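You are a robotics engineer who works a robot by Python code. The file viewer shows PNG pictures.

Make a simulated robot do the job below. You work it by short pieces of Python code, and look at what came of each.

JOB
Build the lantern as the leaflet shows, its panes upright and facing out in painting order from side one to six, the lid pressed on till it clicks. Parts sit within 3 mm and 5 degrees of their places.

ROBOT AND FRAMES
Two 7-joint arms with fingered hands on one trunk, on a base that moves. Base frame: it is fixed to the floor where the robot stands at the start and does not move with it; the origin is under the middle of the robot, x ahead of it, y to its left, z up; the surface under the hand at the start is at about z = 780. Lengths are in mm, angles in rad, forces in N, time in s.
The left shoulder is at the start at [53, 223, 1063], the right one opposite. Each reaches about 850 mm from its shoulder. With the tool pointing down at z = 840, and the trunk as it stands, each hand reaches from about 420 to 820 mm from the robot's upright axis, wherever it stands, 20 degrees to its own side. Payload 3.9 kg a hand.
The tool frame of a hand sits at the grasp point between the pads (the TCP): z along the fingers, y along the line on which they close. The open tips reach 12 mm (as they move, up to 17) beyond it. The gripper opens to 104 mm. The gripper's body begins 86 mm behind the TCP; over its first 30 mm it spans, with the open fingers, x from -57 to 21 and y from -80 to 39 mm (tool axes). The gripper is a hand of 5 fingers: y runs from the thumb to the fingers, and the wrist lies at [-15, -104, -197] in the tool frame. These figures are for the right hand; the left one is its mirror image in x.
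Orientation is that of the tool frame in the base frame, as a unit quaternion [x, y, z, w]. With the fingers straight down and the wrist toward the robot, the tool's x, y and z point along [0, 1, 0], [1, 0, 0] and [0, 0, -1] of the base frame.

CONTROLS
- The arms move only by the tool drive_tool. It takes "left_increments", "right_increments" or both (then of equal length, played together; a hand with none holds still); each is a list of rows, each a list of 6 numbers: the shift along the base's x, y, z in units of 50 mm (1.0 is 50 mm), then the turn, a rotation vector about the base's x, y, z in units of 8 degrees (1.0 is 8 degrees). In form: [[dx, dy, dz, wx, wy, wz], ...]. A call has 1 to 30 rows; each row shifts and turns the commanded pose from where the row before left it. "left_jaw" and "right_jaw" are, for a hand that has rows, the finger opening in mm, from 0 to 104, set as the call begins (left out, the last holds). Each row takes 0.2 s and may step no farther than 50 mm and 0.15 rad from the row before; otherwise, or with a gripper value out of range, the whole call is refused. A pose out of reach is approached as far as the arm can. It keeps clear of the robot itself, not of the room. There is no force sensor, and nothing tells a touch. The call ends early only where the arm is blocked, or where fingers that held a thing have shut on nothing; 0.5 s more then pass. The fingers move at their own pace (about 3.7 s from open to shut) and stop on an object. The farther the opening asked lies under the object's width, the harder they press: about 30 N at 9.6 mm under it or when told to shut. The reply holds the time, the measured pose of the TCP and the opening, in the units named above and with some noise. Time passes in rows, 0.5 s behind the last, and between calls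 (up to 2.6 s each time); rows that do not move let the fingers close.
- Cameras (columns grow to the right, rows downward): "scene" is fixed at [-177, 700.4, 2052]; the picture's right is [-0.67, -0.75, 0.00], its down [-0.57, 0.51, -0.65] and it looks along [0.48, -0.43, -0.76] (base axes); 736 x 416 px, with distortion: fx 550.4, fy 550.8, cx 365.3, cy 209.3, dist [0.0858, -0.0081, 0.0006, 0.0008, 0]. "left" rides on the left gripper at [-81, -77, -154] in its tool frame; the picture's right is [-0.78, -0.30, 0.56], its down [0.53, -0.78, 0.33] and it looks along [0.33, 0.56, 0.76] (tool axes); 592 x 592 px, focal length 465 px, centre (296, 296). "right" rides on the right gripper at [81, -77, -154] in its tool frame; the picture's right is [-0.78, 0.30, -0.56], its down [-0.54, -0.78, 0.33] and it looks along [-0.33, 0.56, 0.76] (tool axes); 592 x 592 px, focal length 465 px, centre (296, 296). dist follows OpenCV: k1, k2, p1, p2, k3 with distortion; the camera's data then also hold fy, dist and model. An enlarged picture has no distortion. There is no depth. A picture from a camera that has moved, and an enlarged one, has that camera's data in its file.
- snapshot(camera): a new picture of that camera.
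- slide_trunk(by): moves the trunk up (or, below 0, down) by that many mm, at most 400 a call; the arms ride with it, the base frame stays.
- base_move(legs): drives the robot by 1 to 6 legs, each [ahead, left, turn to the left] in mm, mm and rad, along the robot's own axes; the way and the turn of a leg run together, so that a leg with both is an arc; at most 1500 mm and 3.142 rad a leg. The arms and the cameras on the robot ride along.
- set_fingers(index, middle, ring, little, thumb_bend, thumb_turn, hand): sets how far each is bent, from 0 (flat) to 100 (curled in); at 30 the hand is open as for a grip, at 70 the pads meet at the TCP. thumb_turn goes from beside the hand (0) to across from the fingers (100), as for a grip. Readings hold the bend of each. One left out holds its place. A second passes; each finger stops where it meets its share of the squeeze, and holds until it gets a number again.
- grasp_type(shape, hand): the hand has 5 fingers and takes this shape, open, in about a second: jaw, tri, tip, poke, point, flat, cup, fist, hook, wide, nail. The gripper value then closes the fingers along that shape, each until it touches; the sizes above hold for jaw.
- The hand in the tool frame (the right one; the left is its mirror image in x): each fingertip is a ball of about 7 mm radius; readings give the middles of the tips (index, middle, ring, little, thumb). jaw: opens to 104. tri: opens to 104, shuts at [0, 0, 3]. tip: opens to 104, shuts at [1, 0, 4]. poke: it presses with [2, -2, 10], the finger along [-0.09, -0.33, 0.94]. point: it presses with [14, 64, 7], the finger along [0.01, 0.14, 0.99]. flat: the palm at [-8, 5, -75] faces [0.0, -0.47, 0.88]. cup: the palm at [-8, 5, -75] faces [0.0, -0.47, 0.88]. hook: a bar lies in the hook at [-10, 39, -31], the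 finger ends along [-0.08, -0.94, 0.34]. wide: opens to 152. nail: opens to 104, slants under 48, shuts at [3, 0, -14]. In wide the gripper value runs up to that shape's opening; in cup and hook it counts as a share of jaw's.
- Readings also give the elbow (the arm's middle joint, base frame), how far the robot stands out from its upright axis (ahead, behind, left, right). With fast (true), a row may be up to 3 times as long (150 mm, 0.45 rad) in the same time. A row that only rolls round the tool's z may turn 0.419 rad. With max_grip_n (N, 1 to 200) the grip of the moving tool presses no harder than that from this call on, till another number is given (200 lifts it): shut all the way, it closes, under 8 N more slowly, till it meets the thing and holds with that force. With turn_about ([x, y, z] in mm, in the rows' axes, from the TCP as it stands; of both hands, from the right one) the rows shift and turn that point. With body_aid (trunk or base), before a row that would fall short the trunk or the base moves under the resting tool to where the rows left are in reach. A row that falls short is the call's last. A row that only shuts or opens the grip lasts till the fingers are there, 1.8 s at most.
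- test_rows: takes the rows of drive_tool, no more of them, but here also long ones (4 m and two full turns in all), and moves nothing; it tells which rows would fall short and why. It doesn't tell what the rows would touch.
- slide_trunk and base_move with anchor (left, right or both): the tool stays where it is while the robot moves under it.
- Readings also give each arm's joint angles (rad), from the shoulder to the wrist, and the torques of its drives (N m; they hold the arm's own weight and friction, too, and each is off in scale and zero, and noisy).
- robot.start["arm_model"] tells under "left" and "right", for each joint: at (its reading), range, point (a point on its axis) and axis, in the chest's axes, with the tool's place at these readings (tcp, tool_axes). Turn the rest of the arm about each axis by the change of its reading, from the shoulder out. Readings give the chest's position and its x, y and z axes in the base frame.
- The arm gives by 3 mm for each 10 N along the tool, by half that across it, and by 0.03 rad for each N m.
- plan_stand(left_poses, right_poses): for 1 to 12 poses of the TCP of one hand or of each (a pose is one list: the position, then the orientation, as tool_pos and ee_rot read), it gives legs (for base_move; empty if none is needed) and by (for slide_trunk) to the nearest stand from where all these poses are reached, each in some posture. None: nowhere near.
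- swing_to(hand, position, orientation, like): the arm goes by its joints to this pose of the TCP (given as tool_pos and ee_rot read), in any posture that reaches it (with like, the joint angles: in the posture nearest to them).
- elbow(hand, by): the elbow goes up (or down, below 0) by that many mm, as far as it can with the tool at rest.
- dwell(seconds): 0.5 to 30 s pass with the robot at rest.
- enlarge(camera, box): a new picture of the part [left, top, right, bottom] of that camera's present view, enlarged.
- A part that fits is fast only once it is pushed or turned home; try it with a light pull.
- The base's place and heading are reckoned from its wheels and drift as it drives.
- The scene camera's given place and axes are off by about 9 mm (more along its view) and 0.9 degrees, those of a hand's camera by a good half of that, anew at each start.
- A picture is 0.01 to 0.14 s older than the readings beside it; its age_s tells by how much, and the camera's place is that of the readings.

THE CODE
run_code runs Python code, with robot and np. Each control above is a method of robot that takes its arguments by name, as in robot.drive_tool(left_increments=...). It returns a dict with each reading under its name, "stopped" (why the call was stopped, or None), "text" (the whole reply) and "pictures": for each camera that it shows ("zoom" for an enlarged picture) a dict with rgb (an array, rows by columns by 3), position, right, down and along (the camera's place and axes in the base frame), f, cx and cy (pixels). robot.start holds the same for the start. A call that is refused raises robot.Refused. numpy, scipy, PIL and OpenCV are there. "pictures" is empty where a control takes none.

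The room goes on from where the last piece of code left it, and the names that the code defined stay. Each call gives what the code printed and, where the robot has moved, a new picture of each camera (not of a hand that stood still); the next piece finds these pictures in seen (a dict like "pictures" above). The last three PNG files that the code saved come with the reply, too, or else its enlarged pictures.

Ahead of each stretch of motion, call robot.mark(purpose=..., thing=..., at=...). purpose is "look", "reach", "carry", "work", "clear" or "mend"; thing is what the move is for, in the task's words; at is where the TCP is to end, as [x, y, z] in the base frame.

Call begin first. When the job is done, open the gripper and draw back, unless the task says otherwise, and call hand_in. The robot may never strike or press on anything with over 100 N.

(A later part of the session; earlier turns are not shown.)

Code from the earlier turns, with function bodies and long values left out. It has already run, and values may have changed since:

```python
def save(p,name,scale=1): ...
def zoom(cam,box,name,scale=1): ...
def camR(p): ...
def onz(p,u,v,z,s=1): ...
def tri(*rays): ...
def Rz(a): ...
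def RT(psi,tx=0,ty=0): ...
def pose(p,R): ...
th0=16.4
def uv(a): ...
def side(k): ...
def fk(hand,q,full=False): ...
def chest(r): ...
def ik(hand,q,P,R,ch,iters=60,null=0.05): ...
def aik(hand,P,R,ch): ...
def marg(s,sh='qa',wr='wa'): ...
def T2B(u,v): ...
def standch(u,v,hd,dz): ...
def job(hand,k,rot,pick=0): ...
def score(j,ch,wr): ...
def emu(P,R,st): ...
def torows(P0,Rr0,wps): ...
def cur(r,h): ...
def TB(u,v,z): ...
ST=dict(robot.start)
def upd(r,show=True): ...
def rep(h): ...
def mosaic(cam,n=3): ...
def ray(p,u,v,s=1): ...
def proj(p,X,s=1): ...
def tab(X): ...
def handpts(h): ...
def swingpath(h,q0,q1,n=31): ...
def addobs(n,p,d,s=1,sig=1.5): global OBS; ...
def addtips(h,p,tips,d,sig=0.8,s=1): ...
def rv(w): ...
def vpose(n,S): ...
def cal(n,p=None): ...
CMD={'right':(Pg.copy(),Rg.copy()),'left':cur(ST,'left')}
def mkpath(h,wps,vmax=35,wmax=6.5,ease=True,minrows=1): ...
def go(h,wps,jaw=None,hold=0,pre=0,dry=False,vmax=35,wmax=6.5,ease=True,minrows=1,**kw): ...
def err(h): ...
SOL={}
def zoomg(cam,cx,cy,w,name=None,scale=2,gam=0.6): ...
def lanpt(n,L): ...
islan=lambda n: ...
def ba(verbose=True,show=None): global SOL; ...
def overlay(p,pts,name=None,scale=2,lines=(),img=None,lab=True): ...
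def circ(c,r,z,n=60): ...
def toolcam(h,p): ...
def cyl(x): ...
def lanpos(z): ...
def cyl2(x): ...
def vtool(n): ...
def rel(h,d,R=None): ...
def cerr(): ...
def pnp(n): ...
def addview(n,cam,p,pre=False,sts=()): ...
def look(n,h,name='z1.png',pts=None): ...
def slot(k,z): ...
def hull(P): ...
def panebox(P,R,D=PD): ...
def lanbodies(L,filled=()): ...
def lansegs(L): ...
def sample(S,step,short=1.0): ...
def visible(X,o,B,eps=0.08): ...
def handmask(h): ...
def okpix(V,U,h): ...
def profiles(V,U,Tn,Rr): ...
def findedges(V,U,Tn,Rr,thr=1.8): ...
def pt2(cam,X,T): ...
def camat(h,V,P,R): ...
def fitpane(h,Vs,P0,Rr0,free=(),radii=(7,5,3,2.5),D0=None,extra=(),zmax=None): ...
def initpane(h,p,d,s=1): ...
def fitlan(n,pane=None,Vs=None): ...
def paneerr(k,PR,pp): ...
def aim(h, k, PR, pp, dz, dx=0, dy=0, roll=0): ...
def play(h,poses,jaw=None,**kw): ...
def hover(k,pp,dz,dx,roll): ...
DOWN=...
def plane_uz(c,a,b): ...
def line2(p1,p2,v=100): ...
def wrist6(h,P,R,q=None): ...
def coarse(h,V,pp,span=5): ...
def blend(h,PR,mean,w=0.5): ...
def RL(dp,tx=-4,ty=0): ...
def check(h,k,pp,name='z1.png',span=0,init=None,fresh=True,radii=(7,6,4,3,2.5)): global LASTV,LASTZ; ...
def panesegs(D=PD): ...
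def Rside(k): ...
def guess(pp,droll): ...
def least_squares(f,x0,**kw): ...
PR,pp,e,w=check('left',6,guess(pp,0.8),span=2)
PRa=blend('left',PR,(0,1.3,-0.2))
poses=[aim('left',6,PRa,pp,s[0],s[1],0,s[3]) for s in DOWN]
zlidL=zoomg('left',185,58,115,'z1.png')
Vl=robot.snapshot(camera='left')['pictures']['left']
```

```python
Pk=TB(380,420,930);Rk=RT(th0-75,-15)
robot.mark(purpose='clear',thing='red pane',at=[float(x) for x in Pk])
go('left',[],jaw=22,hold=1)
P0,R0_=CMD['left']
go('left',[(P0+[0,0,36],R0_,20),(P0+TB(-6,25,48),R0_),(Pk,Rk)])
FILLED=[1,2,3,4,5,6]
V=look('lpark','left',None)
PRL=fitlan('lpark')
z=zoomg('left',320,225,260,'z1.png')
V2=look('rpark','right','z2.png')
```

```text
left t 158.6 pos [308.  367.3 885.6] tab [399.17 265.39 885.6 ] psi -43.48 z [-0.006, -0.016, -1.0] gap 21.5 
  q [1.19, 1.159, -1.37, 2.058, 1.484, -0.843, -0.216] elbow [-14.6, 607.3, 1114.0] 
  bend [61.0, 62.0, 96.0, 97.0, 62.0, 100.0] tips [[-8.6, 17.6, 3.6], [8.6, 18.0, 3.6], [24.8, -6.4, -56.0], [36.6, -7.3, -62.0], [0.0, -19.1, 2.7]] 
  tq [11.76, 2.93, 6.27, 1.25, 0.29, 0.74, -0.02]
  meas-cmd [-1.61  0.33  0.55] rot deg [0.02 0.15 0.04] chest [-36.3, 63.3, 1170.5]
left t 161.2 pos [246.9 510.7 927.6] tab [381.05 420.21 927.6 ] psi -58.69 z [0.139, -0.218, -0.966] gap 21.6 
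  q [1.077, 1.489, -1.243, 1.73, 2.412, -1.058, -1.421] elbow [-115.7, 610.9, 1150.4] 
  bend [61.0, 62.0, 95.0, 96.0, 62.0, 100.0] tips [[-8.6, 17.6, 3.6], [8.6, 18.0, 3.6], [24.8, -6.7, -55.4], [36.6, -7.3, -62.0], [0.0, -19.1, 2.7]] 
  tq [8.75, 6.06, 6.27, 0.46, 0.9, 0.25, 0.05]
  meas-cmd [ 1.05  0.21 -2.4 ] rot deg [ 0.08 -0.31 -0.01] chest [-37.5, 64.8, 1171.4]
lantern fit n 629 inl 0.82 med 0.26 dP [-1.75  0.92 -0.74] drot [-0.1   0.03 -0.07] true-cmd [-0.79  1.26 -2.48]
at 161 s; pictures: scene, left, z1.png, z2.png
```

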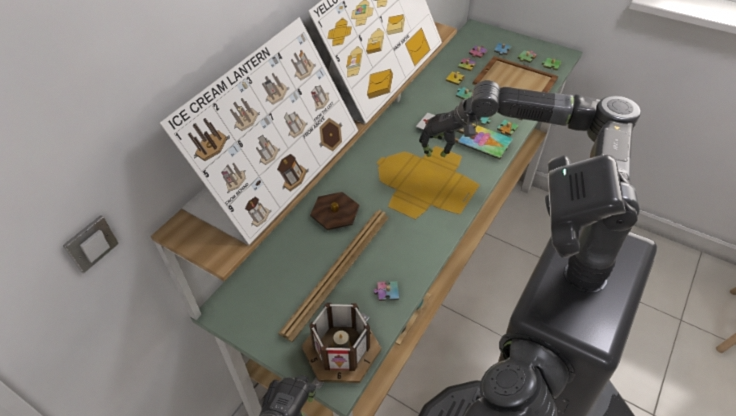

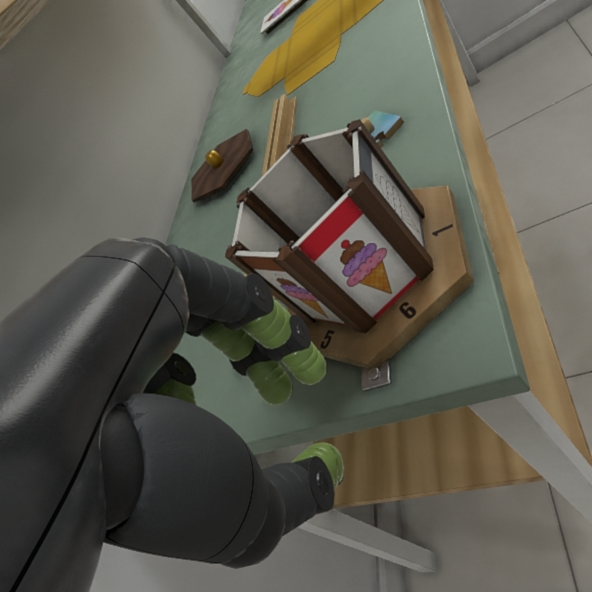

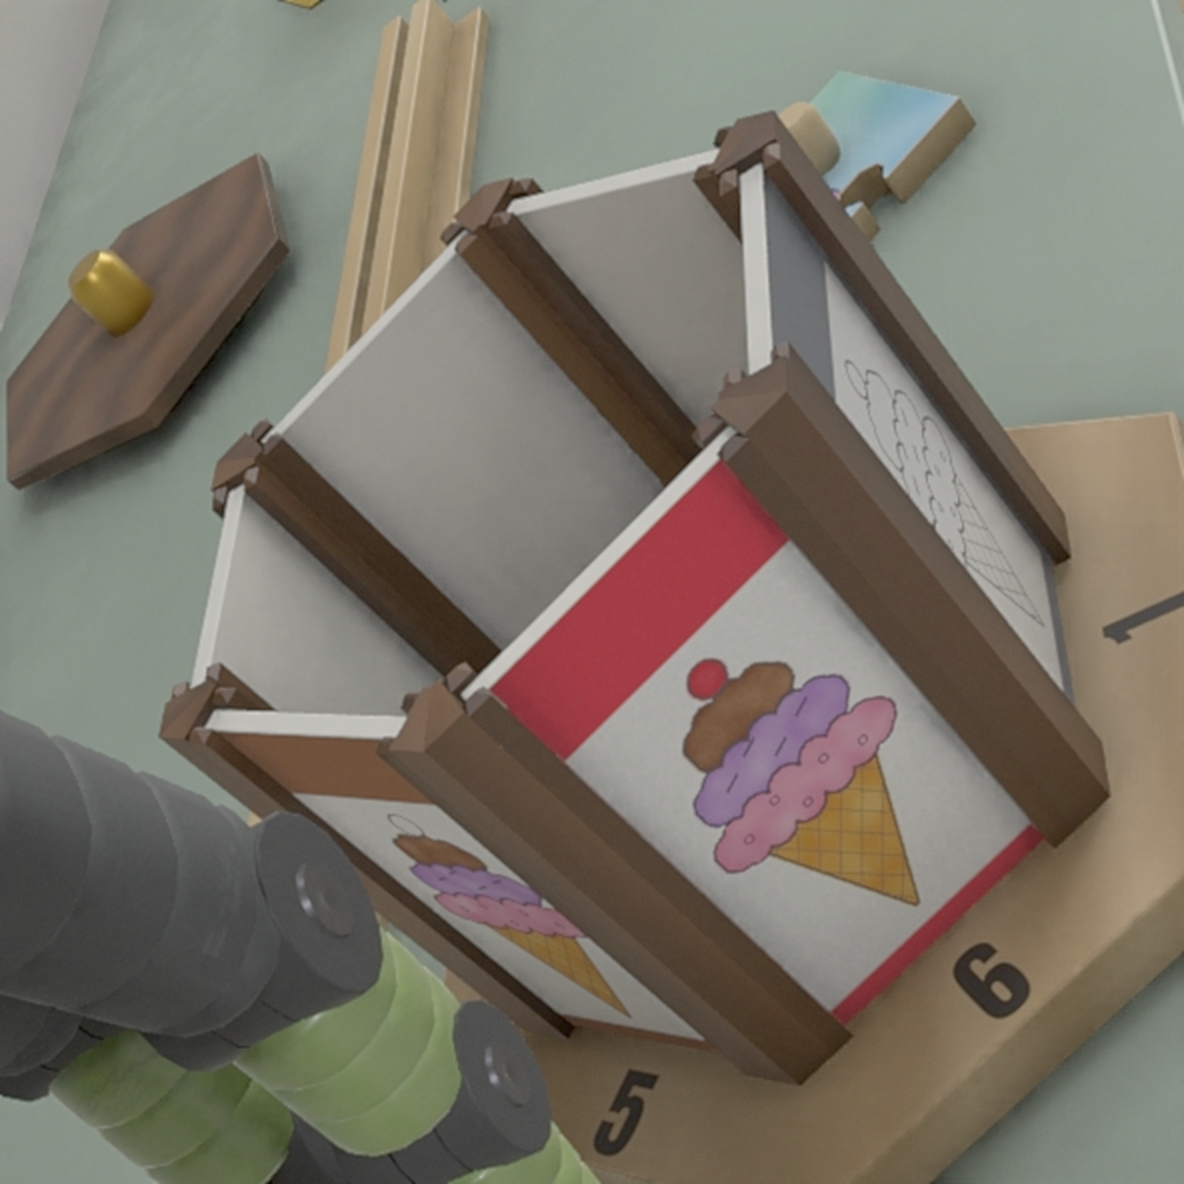

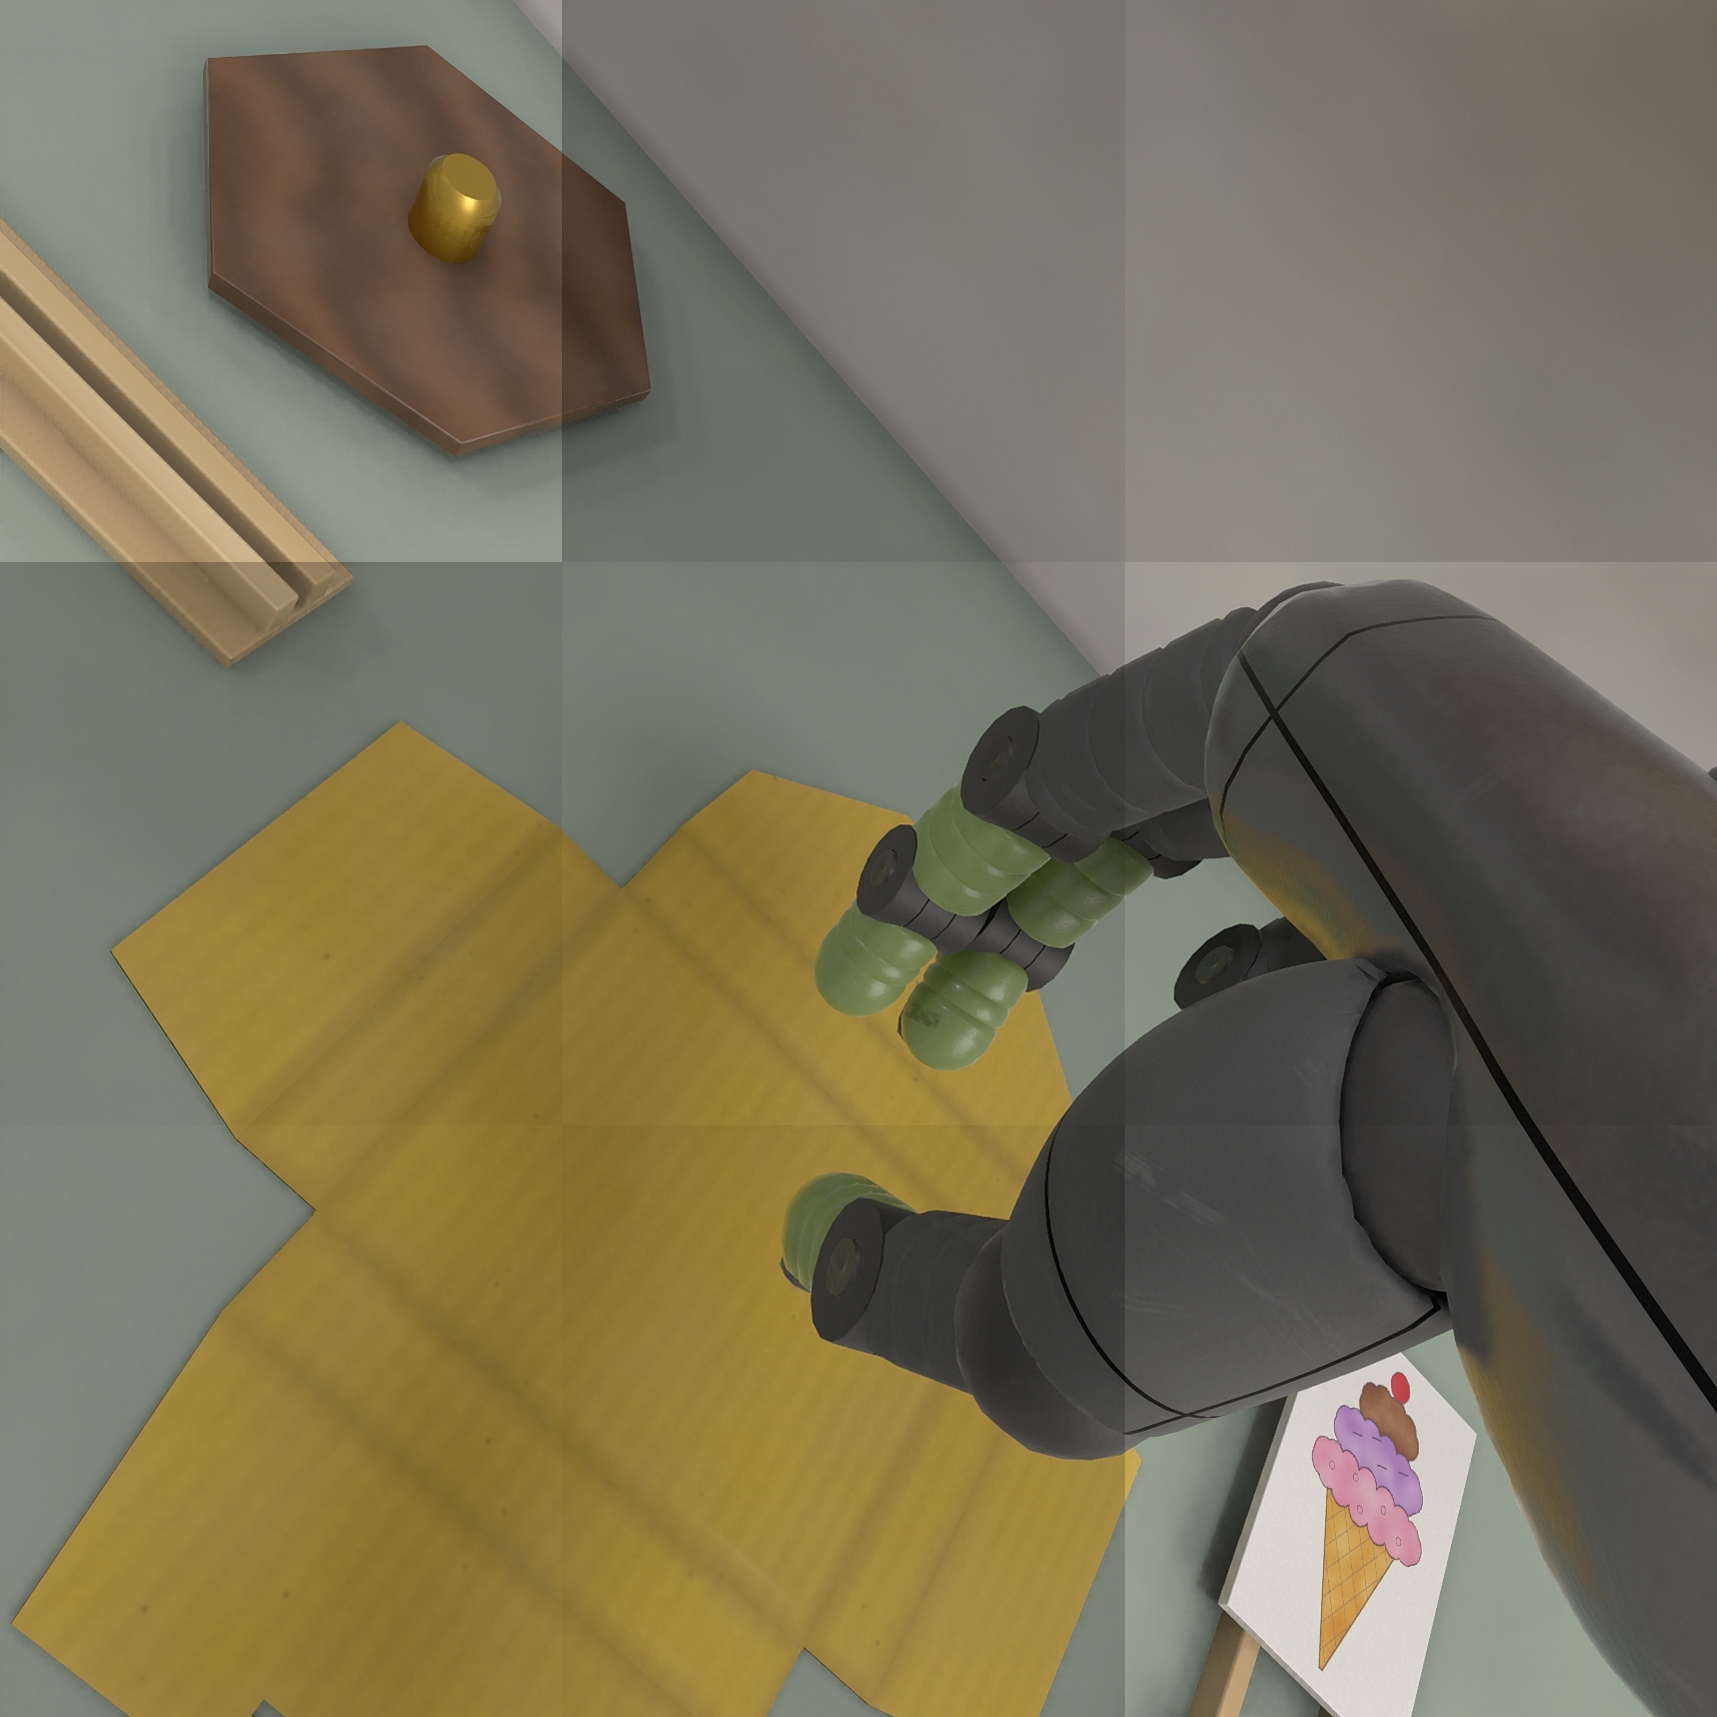

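```python
print(V2['rgb'].shape)
zlidR=zoomg('right',148,88,170,'z1.png')
zlidL2=zoomg('left',222,166,99,'z2.png')
```

```text
(1717, 1717, 3)
at 161 s; pictures: z1.png, z2.png
```

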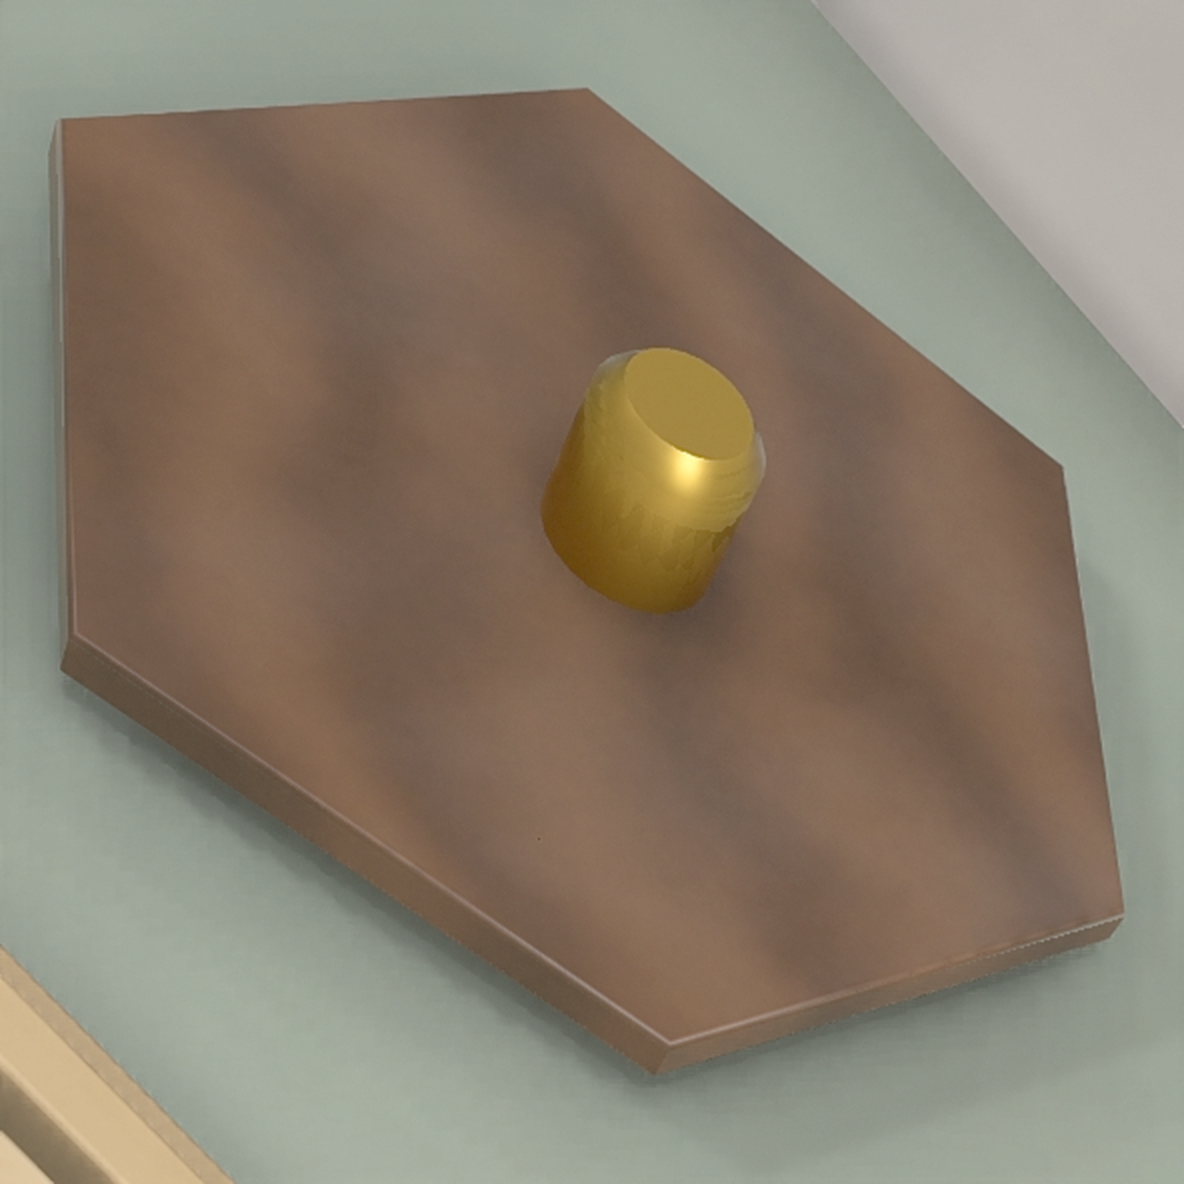

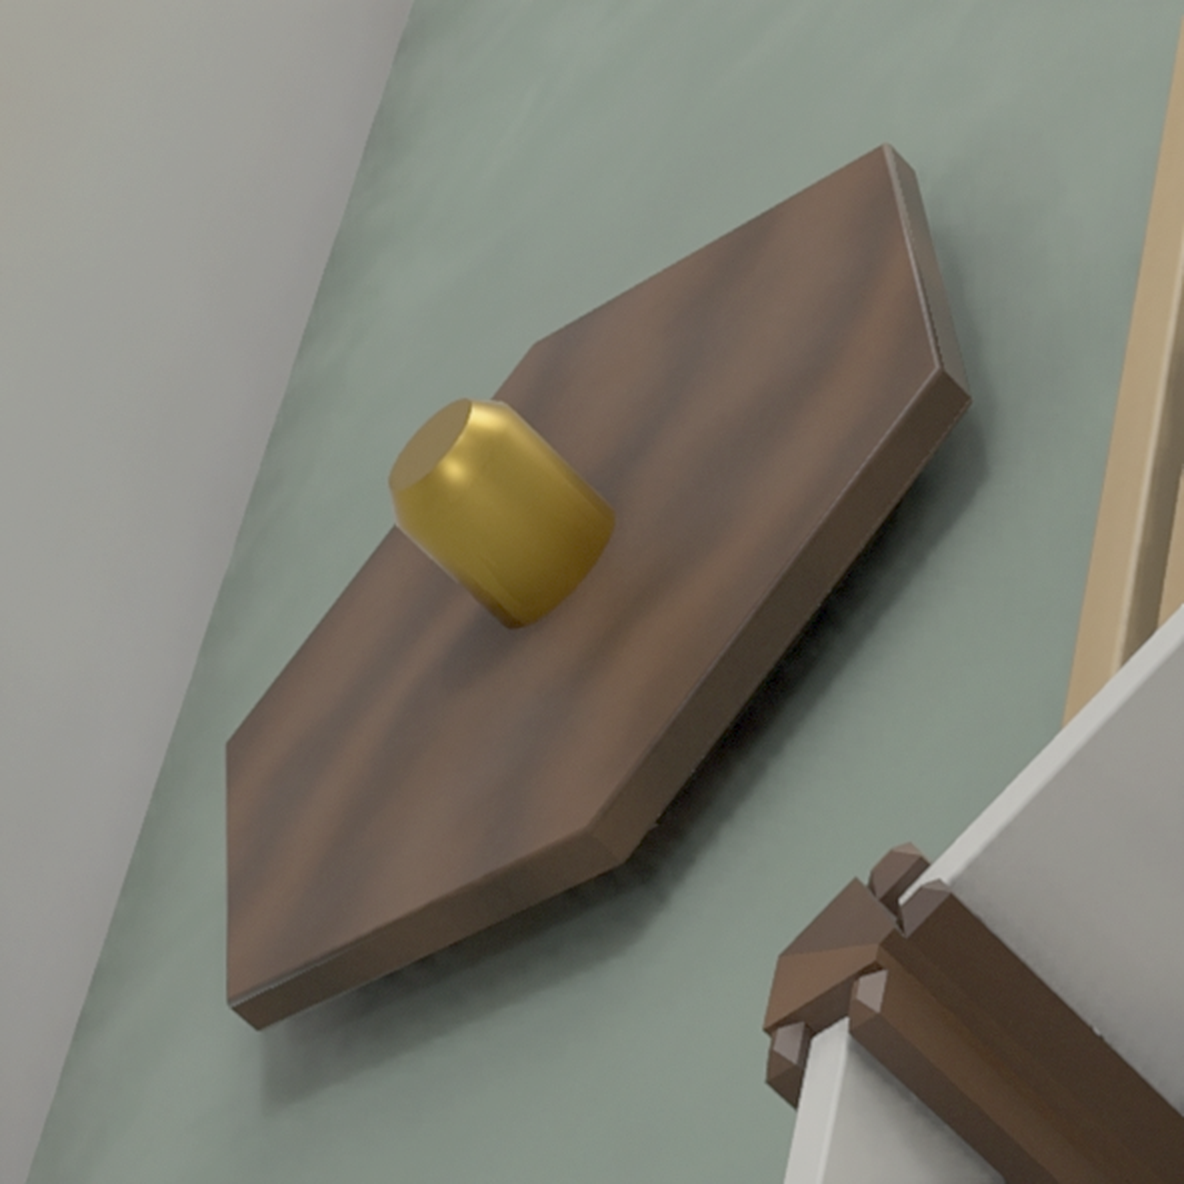

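```python
LD=dict(R=76.,T=6.,rk=10.,hk=24.,rt=7.,hc=4.)
def lidpt(n,D):
    if n=='k': return np.array([0,0,D['hk']])
    return np.r_[D['R']*uv(60*int(n[1])),-D['T'] if n[-1]=='b' else 0]
cR=camat('right',zlidR,*vtool('rpark'));cL2=camat('left',zlidL2,*PRL);cL1=camat('left',zlidL,*zlidL['PRread'])
pk=[(cR,dict(l0=(58,119),l1=(588,87),l2=(1063,466),l3=(1125,914),l4=(670,1045),l5=(74,635),l4b=(657,1076),l5b=(60,668),l3b=(1108,938),l0b=(48,152),k=(689,403))),
(cL2,dict(l0=(592,832),l1=(228,1003),l2=(226,744),l3=(534,344),l4=(886,143),l5=(940,368),l0b=(624,864),l1b=(259,1031),l5b=(972,401),l4b=(916,170),k=(430,445))),
(cL1,dict(l0=(551,973),l1=(140,1054),l2=(171,629),l3=(559,124),l5=(1017,388),l0b=(594,1014),l1b=(179,1087),l5b=(1055,432),k=(392,352)))]
def mm(n): return n if n=='k' else 'l'+str((6-int(n[1]))%6)+n[2:]
def f(x):
    D=dict(LD,R=x[4],T=x[5],hk=x[6]);R=Rz(x[3]);r=[]
    for i,(c,p) in enumerate(pk):
        d=x[7+3*i:10+3*i]
        for n,u in p.items(): r+=list((proj(c,x[:3]+d+R@lidpt(mm(n),D),2)[0]-u)/2)
        r+=list(d/1.2)
    return np.array(r)
r=least_squares(f,np.r_[688.8,-139.7,793.2,107,76,6,24,np.zeros(9)]);print(r.x.round(2),np.abs(r.fun).max(),r.fun.std())
LIDW=(r.x[:3],Rz(r.x[3]));LD.update(R=r.x[4],T=r.x[5],hk=r.x[6]);print(tab(LIDW[0]),(r.x[3]-th0)%60,(SOL['lan'][2]+30-r.x[3])%60)
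LIDR=r.x[:3]+r.x[7:10]
def lidlines(P,R,D=None,col=(255,0,0)):
    D=D or LD;o=[[lidpt(f'l{i%6}',D) for i in range(7)],[lidpt(f'l{i%6}b',D) for i in range(7)],circ((0,0),D['rk'],0),circ((0,0),D['rk'],D['hk']-D['hc']),circ((0,0),D['rt'],D['hk'])]
    return [([P+R@x for x in l],col) for l in o]
LD['rk']=11;LD['rt']=8
overlay(cR,{},'z1.png',lines=lidlines(LIDR,LIDW[1]));overlay(cL2,{},'z2.png',lines=lidlines(r.x[:3]+r.x[10:13],LIDW[1]));
```

```text
[699.18  59.85 794.9  123.11  75.74   5.89  24.41  -0.29  -0.01  -0.09   0.04   0.34   0.15   0.24  -0.33  -0.06] 2.018406286212894 0.7533950723833254
[ 687.64 -139.99  794.9 ] 46.710576910348095 43.06678983243596
at 161 s; pictures: z1.png, z2.png
```

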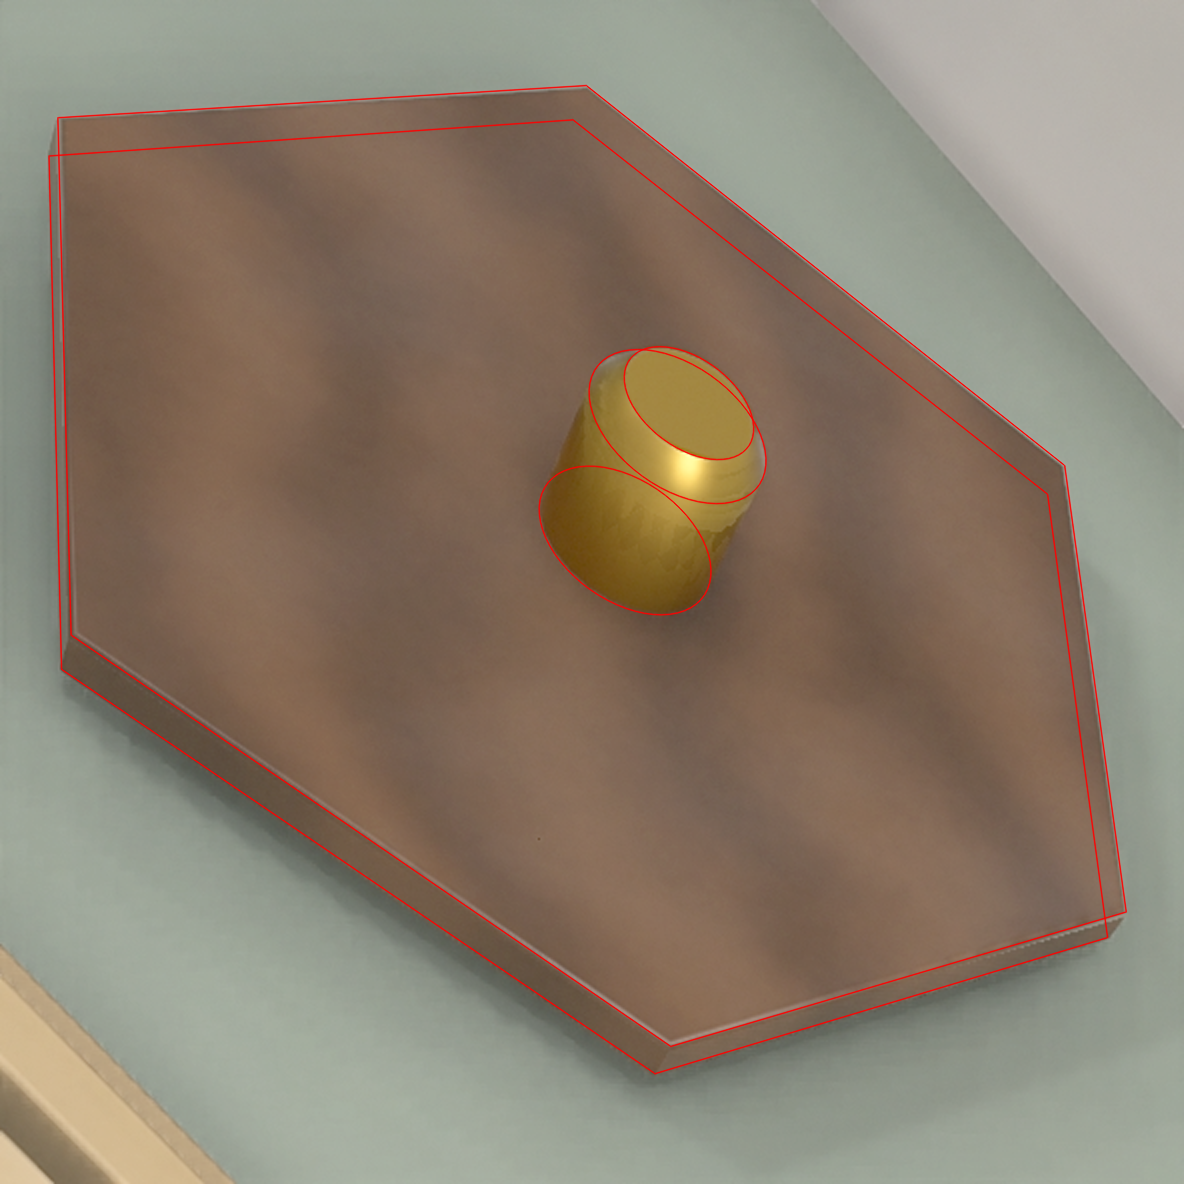

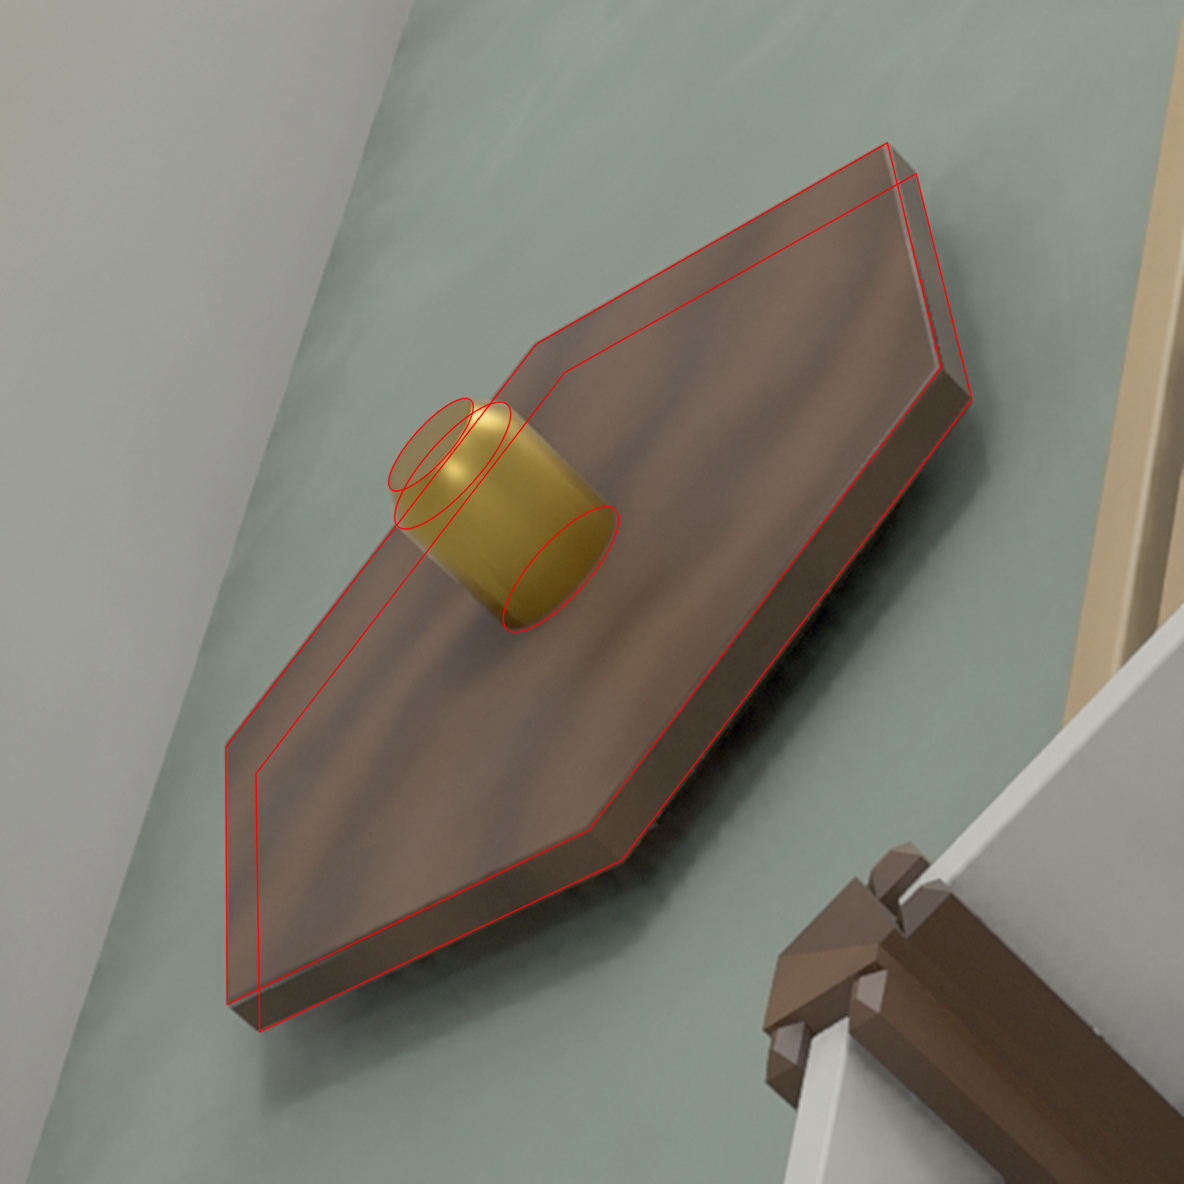

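```python
LD['rk']=10.8
Rg=RT(th0+15,-2);Pg=LIDR+[0,0,13.0]-Rg[:,1]*0.4
def shelfclear(out,h='right'):
    d=[]
    for P,R in out:
        w_=tab(P+R@np.array([-15 if h=='right' else 15,-104,-197]));k_=tab(P+R@np.array([0,45,-130]))
        d.append([round(float(np.hypot(max(606-x[0],0),max(1100-x[2],0)))) for x in(w_,k_)])
    return d
W1=[(TB(590,-245,875),Rg),(Pg+TB(-12,-12,31),Rg),(Pg+[0,0,26],Rg,15)]
o=go('right',W1,dry=True);print(shelfclear(o))
Rp=Rz(43.07)@Rg;Pp=lanpos(SOL['lan'][5]+6+13)
W2=[(Pg,Rg),(Pg+[0,0,22],Rg),(Pg+TB(-22,10,42),Rg),(TB(570,-50,915),Rz(15)@Rg),(TB(470,110,950),Rz(36)@Rg),(Pp+[0,0,25],Rp),(Pp-[0,0,12],Rp)]
o=go('right',W1+W2,dry=True,vmax=45);print(shelfclear(o))
rep('right')
```

```text
12 rows; every row is in reach
right 
[[223, 84], [202, 70], [182, 65], [162, 69], [143, 79], [126, 92], [109, 103], [92, 113], [81, 122], [76, 129], [76, 133], [76, 135]]
26 rows; every row is in reach
right 
[[221, 82], [198, 68], [175, 65], [152, 74], [131, 88], [111, 101], [91, 113], [79, 123], [76, 130], [75, 133], [101, 161], [73, 129], [73, 107], [83, 87], [101, 70], [121, 56], [138, 50], [154, 56], [168, 70], [180, 87], [191, 106], [203, 124], [217, 143], [225, 157], [225, 163], [225, 171]]
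right t 161.2 pos [ 551.7 -202.8  964.8] tab [ 471.99 -350.32  964.8 ] psi 31.18 z [-0.003, 0.002, -1.0] gap 22.1 
  q [1.243, 1.443, -1.185, 1.784, 1.477, -0.958, 0.094] elbow [217.9, -427.6, 1157.7] 
  bend [61.0, 61.0, 95.0, 96.0, 60.0, 100.0] tips [[9.0, 17.9, 4.5], [-8.1, 19.0, 3.8], [-25.3, -7.1, -55.1], [-36.5, -9.0, -62.4], [-0.9, -19.1, 3.2]] 
  tq [11.76, 6.14, 9.87, 0.6, 0.0, 0.7, 0.19]
at 161 s; pictures: scene
```

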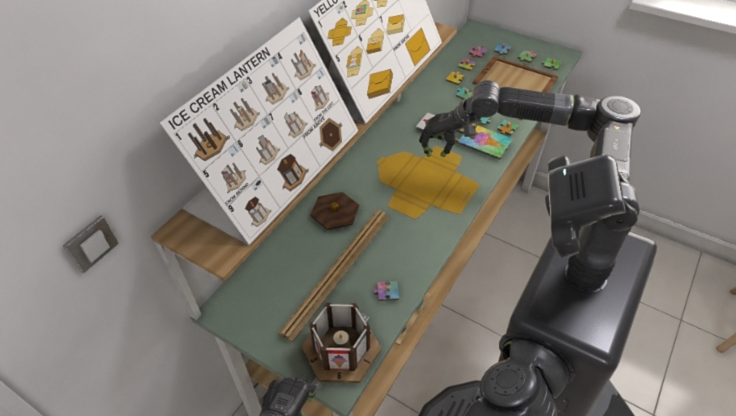

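```python
robot.mark(purpose='reach',thing='lid',at=[float(x) for x in Pg])
MR=TB(0.7,0.4,-0.2)
go('right',[(TB(585,-245,870),Rg),(Pg-MR+TB(-12,-12,31),Rg),(Pg-MR+[0,0,26],Rg,15)],jaw=44,max_grip_n=25)
def lidsegs(D):
    return [(lidpt(f'l{i}',D),lidpt(f'l{(i+1)%6}',D)) for i in range(6)]+[(lidpt(f'l{i}b',D),lidpt(f'l{(i+1)%6}b',D)) for i in range(6)]
def lidbodies(P,R,grow=0):
    D=dict(LD,R=LD['R']+grow,T=LD['T']+grow)
    return [hull([P+R@(lidpt(f'l{i}{s}',D)+[0,0,grow*(s=='')]) for i in range(6) for s in('','b')]),hull([P+R@x for x in np.r_[circ((0,0),D['rk']+1.5,0,13),circ((0,0),D['rk']+1.5,D['hk']+1,13)]])]
def fitlid(cams,P,R,radii=(10,6,4,3,2.5),extra=(),keep=None,pr=True):
    # cams: list of (cam dict posed in the working frame, hand name). silhouette edges only
    X,T,I=sample(lidsegs(LD),1.5);x=np.zeros(6)
    tp=lambda x:(P+x[:3],rv(x[3:]/76)@R)
    for Rr in radii:
        M=[];Pc,Rc=tp(x)
        for c,h in cams:
            o=Rc.T@(c['position']-Pc);j=I[:,0].astype(int);nrm=np.array([np.r_[uv(60*(k%6)+30),0] for k in j])
            front=((o-X)*nrm).sum(1)>0;sil=np.where(j<6,~front,front)&(I[:,1]>0.04)&(I[:,1]<0.96)
            Xw=Pc+X@Rc.T;U,Tn=pt2(c,Xw,T@Rc.T);ok=sil&okpix(c,U,h)&visible(Xw,c['position'],lidbodies(Pc,Rc)[1:]+list(extra))
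            if keep: ok&=keep(c,h,U,Xw)
            if not ok.any(): continue
            E,N,o2,g=findedges(c,U[ok],Tn[ok],Rr);M.append((c,X[ok][o2],E[o2],N[o2]))
        def f(x):
            Pc,Rc=tp(x);return np.concatenate([((proj(c,Pc+Xl@Rc.T)-E)*N).sum(1) for c,Xl,E,N in M])
        r=least_squares(f,x,loss='cauchy',f_scale=max(0.5,Rr/4));x=r.x
    if pr: print('lid fit n',len(r.fun),'inl',(np.abs(r.fun)<0.8).mean().round(2),'med',np.median(np.abs(r.fun)).round(2),'d',x[:3].round(2),np.degrees(x[3:]/76).round(2))
    return tp(x)
V=look('rpre','right',None);Pt,Rt=vtool('rpre');c=camat('right',V,Pt,Rt)
Pl,Rl=fitlid([(c,'right')],LIDR,LIDW[1],radii=(14,10,6,4,3,2.5))
print('lid',tab(Pl),'in tool',Rt.T@(Pl-Pt),'tool',tab(Pt),'true-cmd',tab(Pt-CMD['right'][0]))
overlay(c,{},'z1.png',scale=1,lines=lidlines(Pl,Rl));
```

```text
right t 164.9 pos [699.   59.5 832.3] tab [ 687.36 -140.28  832.3 ] psi 31.43 z [0.025, 0.016, -1.0] gap 43.7 
  q [1.243, 0.504, -1.293, 0.949, 1.114, -0.792, 0.227] elbow [372.3, -195.5, 1067.8] 
  bend [53.0, 53.0, 95.0, 96.0, 54.0, 100.0] tips [[8.9, 28.8, 3.6], [-9.4, 28.8, 3.5], [-25.3, -7.1, -55.1], [-36.5, -9.0, -62.4], [-0.3, -30.6, 3.1]] 
  tq [24.02, 2.11, 7.63, 3.36, 0.02, 0.66, 0.17]
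  meas-cmd [ 1.09  0.15 -1.7 ] rot deg [-0.05  0.31  0.03] chest [-36.8, 65.7, 1170.4]
lid fit n 188 inl 0.72 med 0.38 d [ 0.87  0.53 -1.42] [-0.9  -0.8  -0.06]
lid [ 688.34 -139.67  793.4 ] in tool [ 0.12 -0.05 38.05] tool [ 687.34 -140.06  831.43] true-cmd [ 1.07  0.37 -2.56]
at 165 s; pictures: scene, right, z1.png
```

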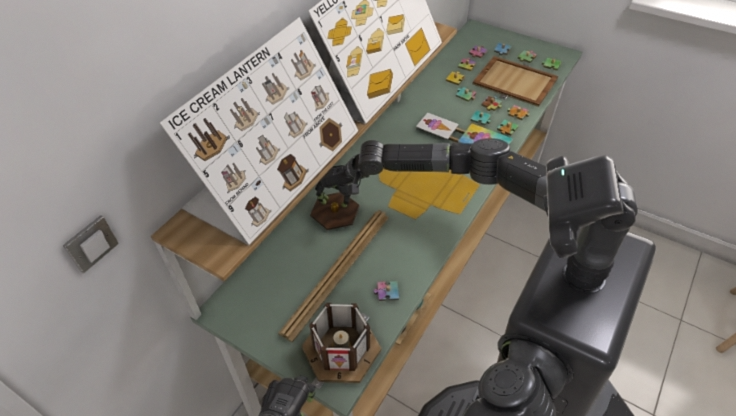

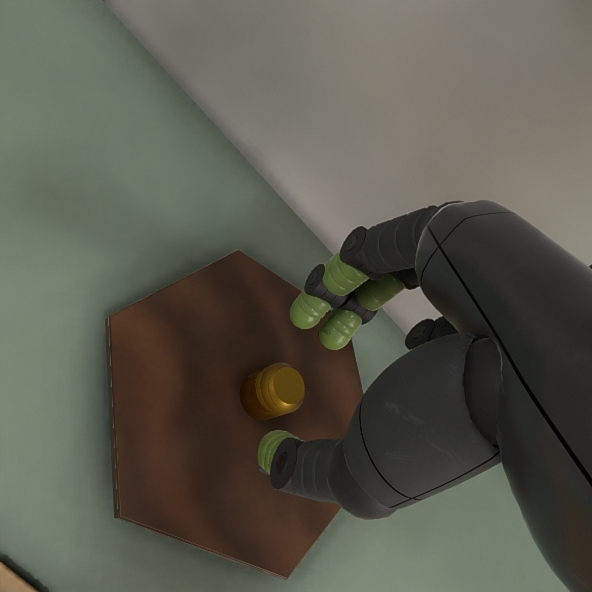

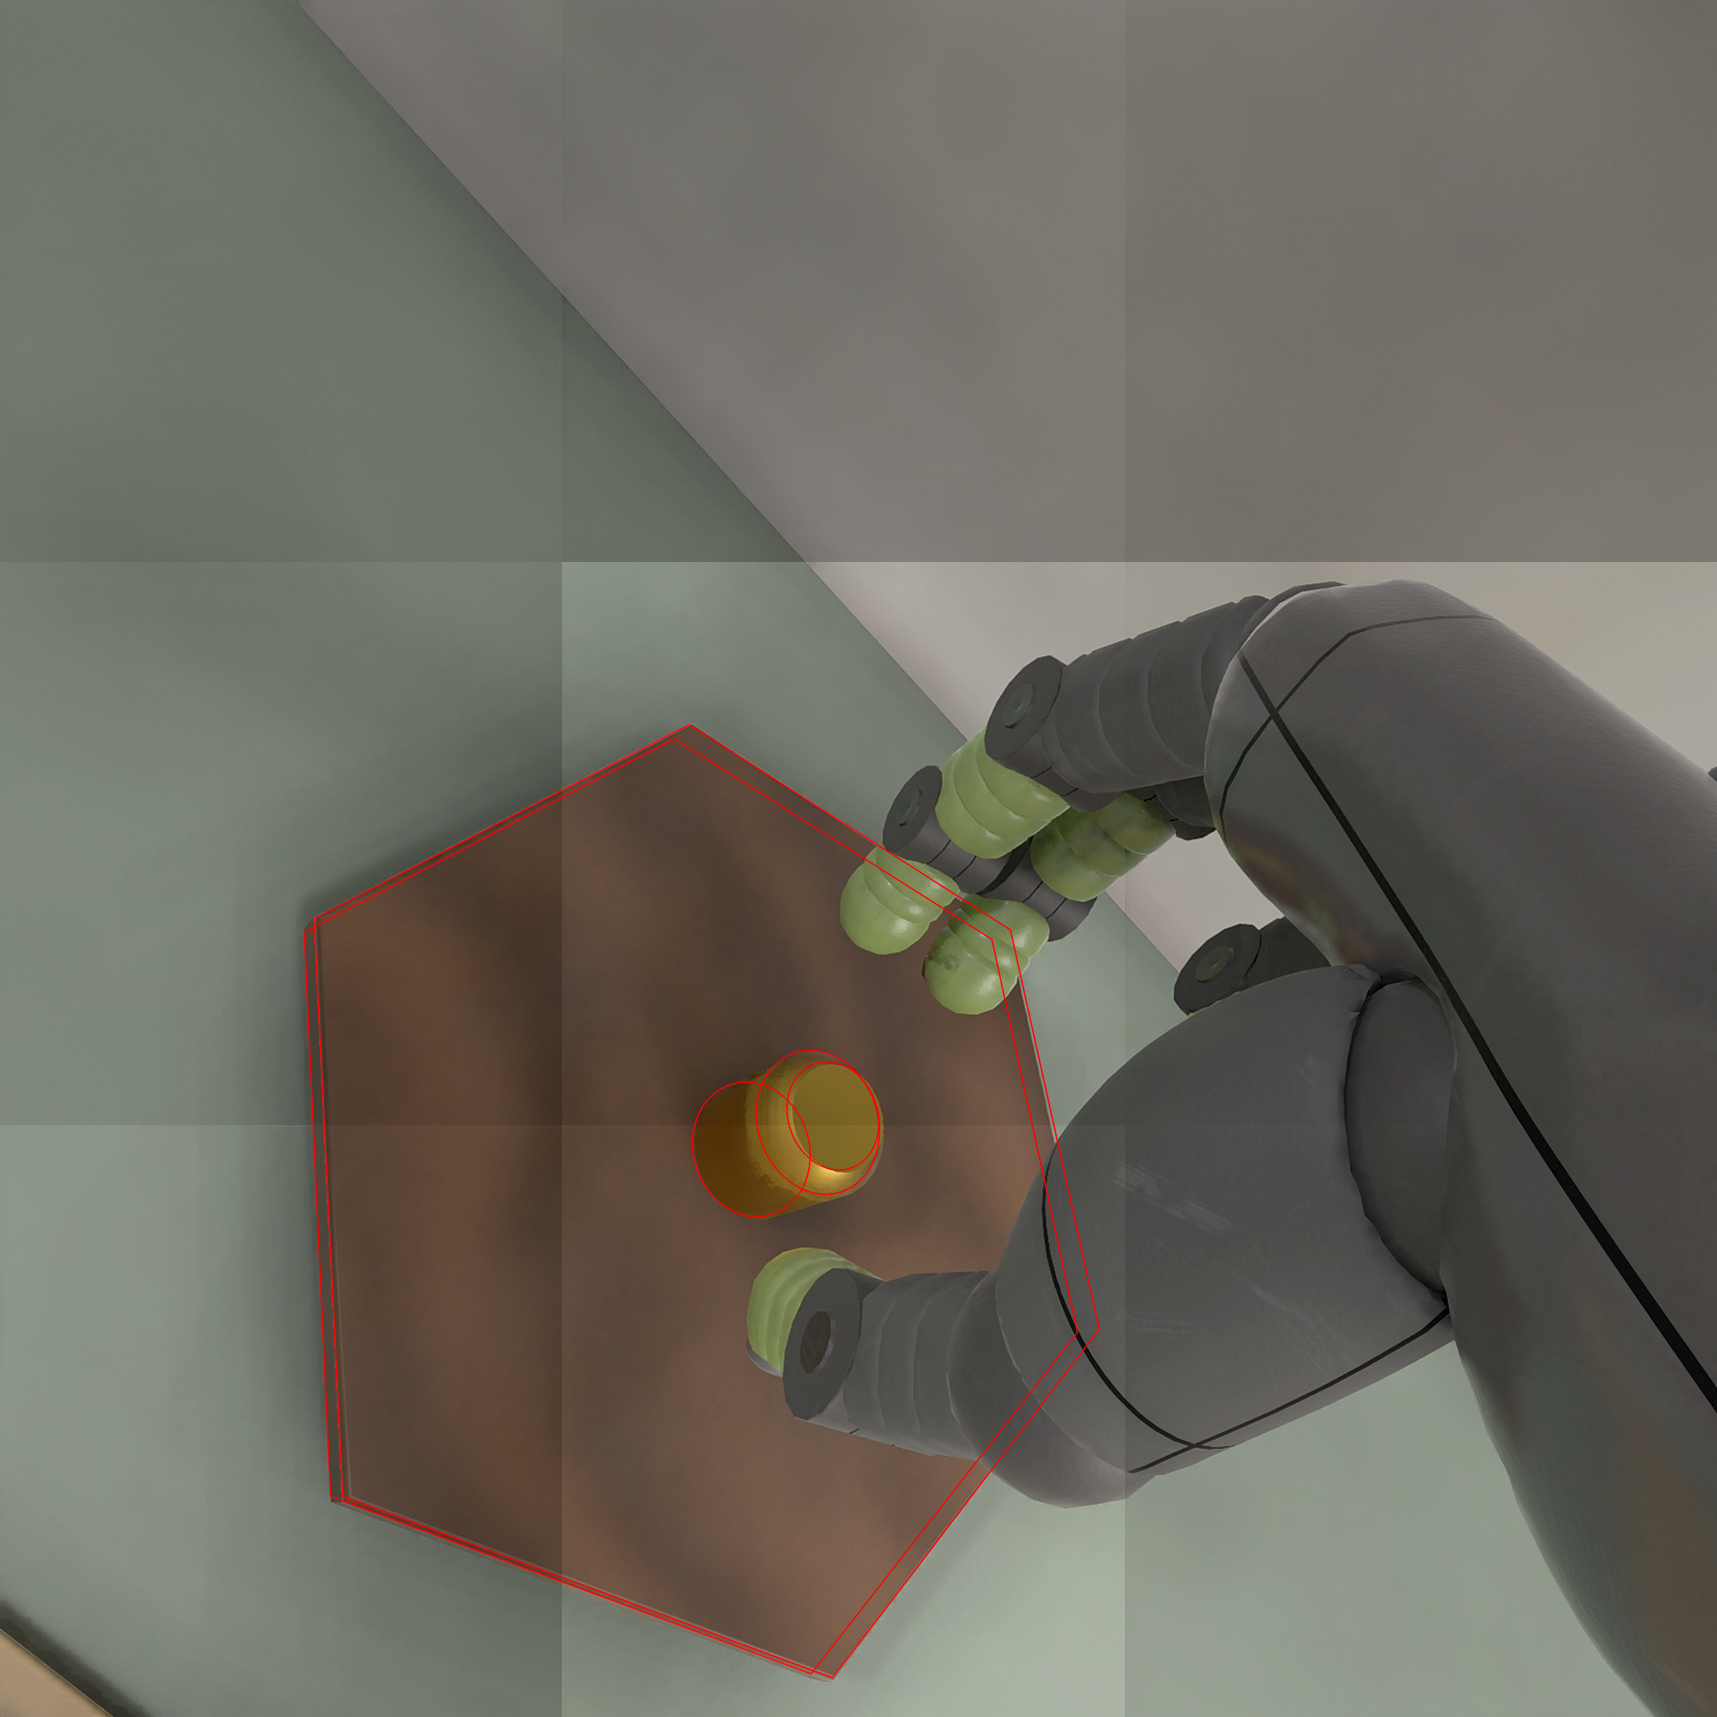

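```python
def lidsamples(o):
    # model edge points seen from o (lid frame)
    X,T,I=sample(lidsegs(LD),1.5);j=I[:,0].astype(int);nrm=np.array([np.r_[uv(60*(k%6)+30),0] for k in j])
    front=((o-X)*nrm).sum(1)>0;sil=np.where(j<6,~front,front)&(I[:,1]>0.04)&(I[:,1]<0.96)
    X=X-0.25*np.array([0,0,1.])*np.where(j<6,1,-1)[:,None]*0
    Xs=[X[sil]];Ts=[T[sil]];K=[np.zeros(sil.sum(),int)]
    a=np.arange(0,360,8.);n=np.array([np.r_[uv(t),0] for t in a]);t=np.array([np.r_[uv(t+90),0] for t in a])
    Xs.append(n*LD['rt']+[0,0,LD['hk']]);Ts.append(t);K.append(np.ones(len(a),int))
    fr=((o-n*LD['rk'])*n).sum(1)>10;Xs.append((n*LD['rk'])[fr]);Ts.append(t[fr]);K.append(np.full(fr.sum(),2))
    az=np.degrees(np.arctan2(o[1],o[0]));da=np.degrees(np.arccos(LD['rk']/np.hypot(o[0],o[1])))
    for s in(-1,1):
        zs=np.arange(2,LD['hk']-LD['hc']-1,1.5);Xs.append(np.array([np.r_[LD['rk']*uv(az+s*da),z_] for z_ in zs]));Ts.append(np.tile([0,0,1.],(len(zs),1)));K.append(np.full(len(zs),3))
    return np.concatenate(Xs),np.concatenate(Ts),np.concatenate(K)
def fitlid(cams,P,R,radii=(6,4,3,2.5),extra=(),keep=None,pr=True):
    global LASTM
    x=np.zeros(6);tp=lambda x:(P+x[:3],rv(x[3:]/76)@R)
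    for Rr in radii:
        M=[];Pc,Rc=tp(x)
        for c,h in cams:
            X,T,K=lidsamples(Rc.T@(c['position']-Pc));Xw=Pc+X@Rc.T;U,Tn=pt2(c,Xw,T@Rc.T)
            ok=okpix(c,U,h)&((K>0)|visible(Xw,c['position'],lidbodies(Pc,Rc)[1:]))
            if len(extra): ok&=visible(Xw,c['position'],list(extra))
            if keep: ok&=keep(c,h,U,Xw,K)
            if not ok.any(): continue
            E,N,o2,g=findedges(c,U[ok],Tn[ok],Rr);M.append((c,X[ok][o2],E[o2],N[o2]))
        def f(x):
            Pc,Rc=tp(x);return np.concatenate([((proj(c,Pc+Xl@Rc.T)-E)*N).sum(1) for c,Xl,E,N in M])
        r=least_squares(f,x,loss='cauchy',f_scale=max(0.5,Rr/4));x=r.x
    LASTM=(M,r.fun)
    if pr: print('lid fit n',[len(m[1]) for m in M],'inl',(np.abs(r.fun)<0.8).mean().round(2),'med',np.median(np.abs(r.fun)).round(2),'d',x[:3].round(2),np.degrees(x[3:]/76).round(2))
    return tp(x)
LD.update(R=75.5,rk=10.8,rt=7.7,hk=24.2,T=5.8)
for P0_ in (LIDR,Pl):
    Pl2,Rl2=fitlid([(c,'right')],P0_,LIDW[1],radii=(8,6,4,3,2.5))
    print('lid',tab(Pl2),'in tool',Rt.T@(Pl2-Pt),Rl2[:,2])
zz=camat('right',zoomg('right',240,420,340),Pt,Rt)
overlay(zz,{},'z1.png',lines=lidlines(Pl2,Rl2));
```

```text
lid fit n [232] inl 0.82 med 0.16 d [-0.08  0.32 -0.17] [ 0.02 -0.05  0.03]
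lid [ 687.37 -139.6   794.65] in tool [ 0.44 -0.92 36.78] [-0. -0.  1.]
lid fit n [228] inl 0.64 med 0.5 d [-0.39  0.05  0.58] [-0.79 -0.79 -0.1 ]
lid [ 687.98 -139.5   793.98] in tool [ 0.37 -0.34 37.46] [-0.01  0.01  1.  ]
at 165 s; pictures: z1.png
```

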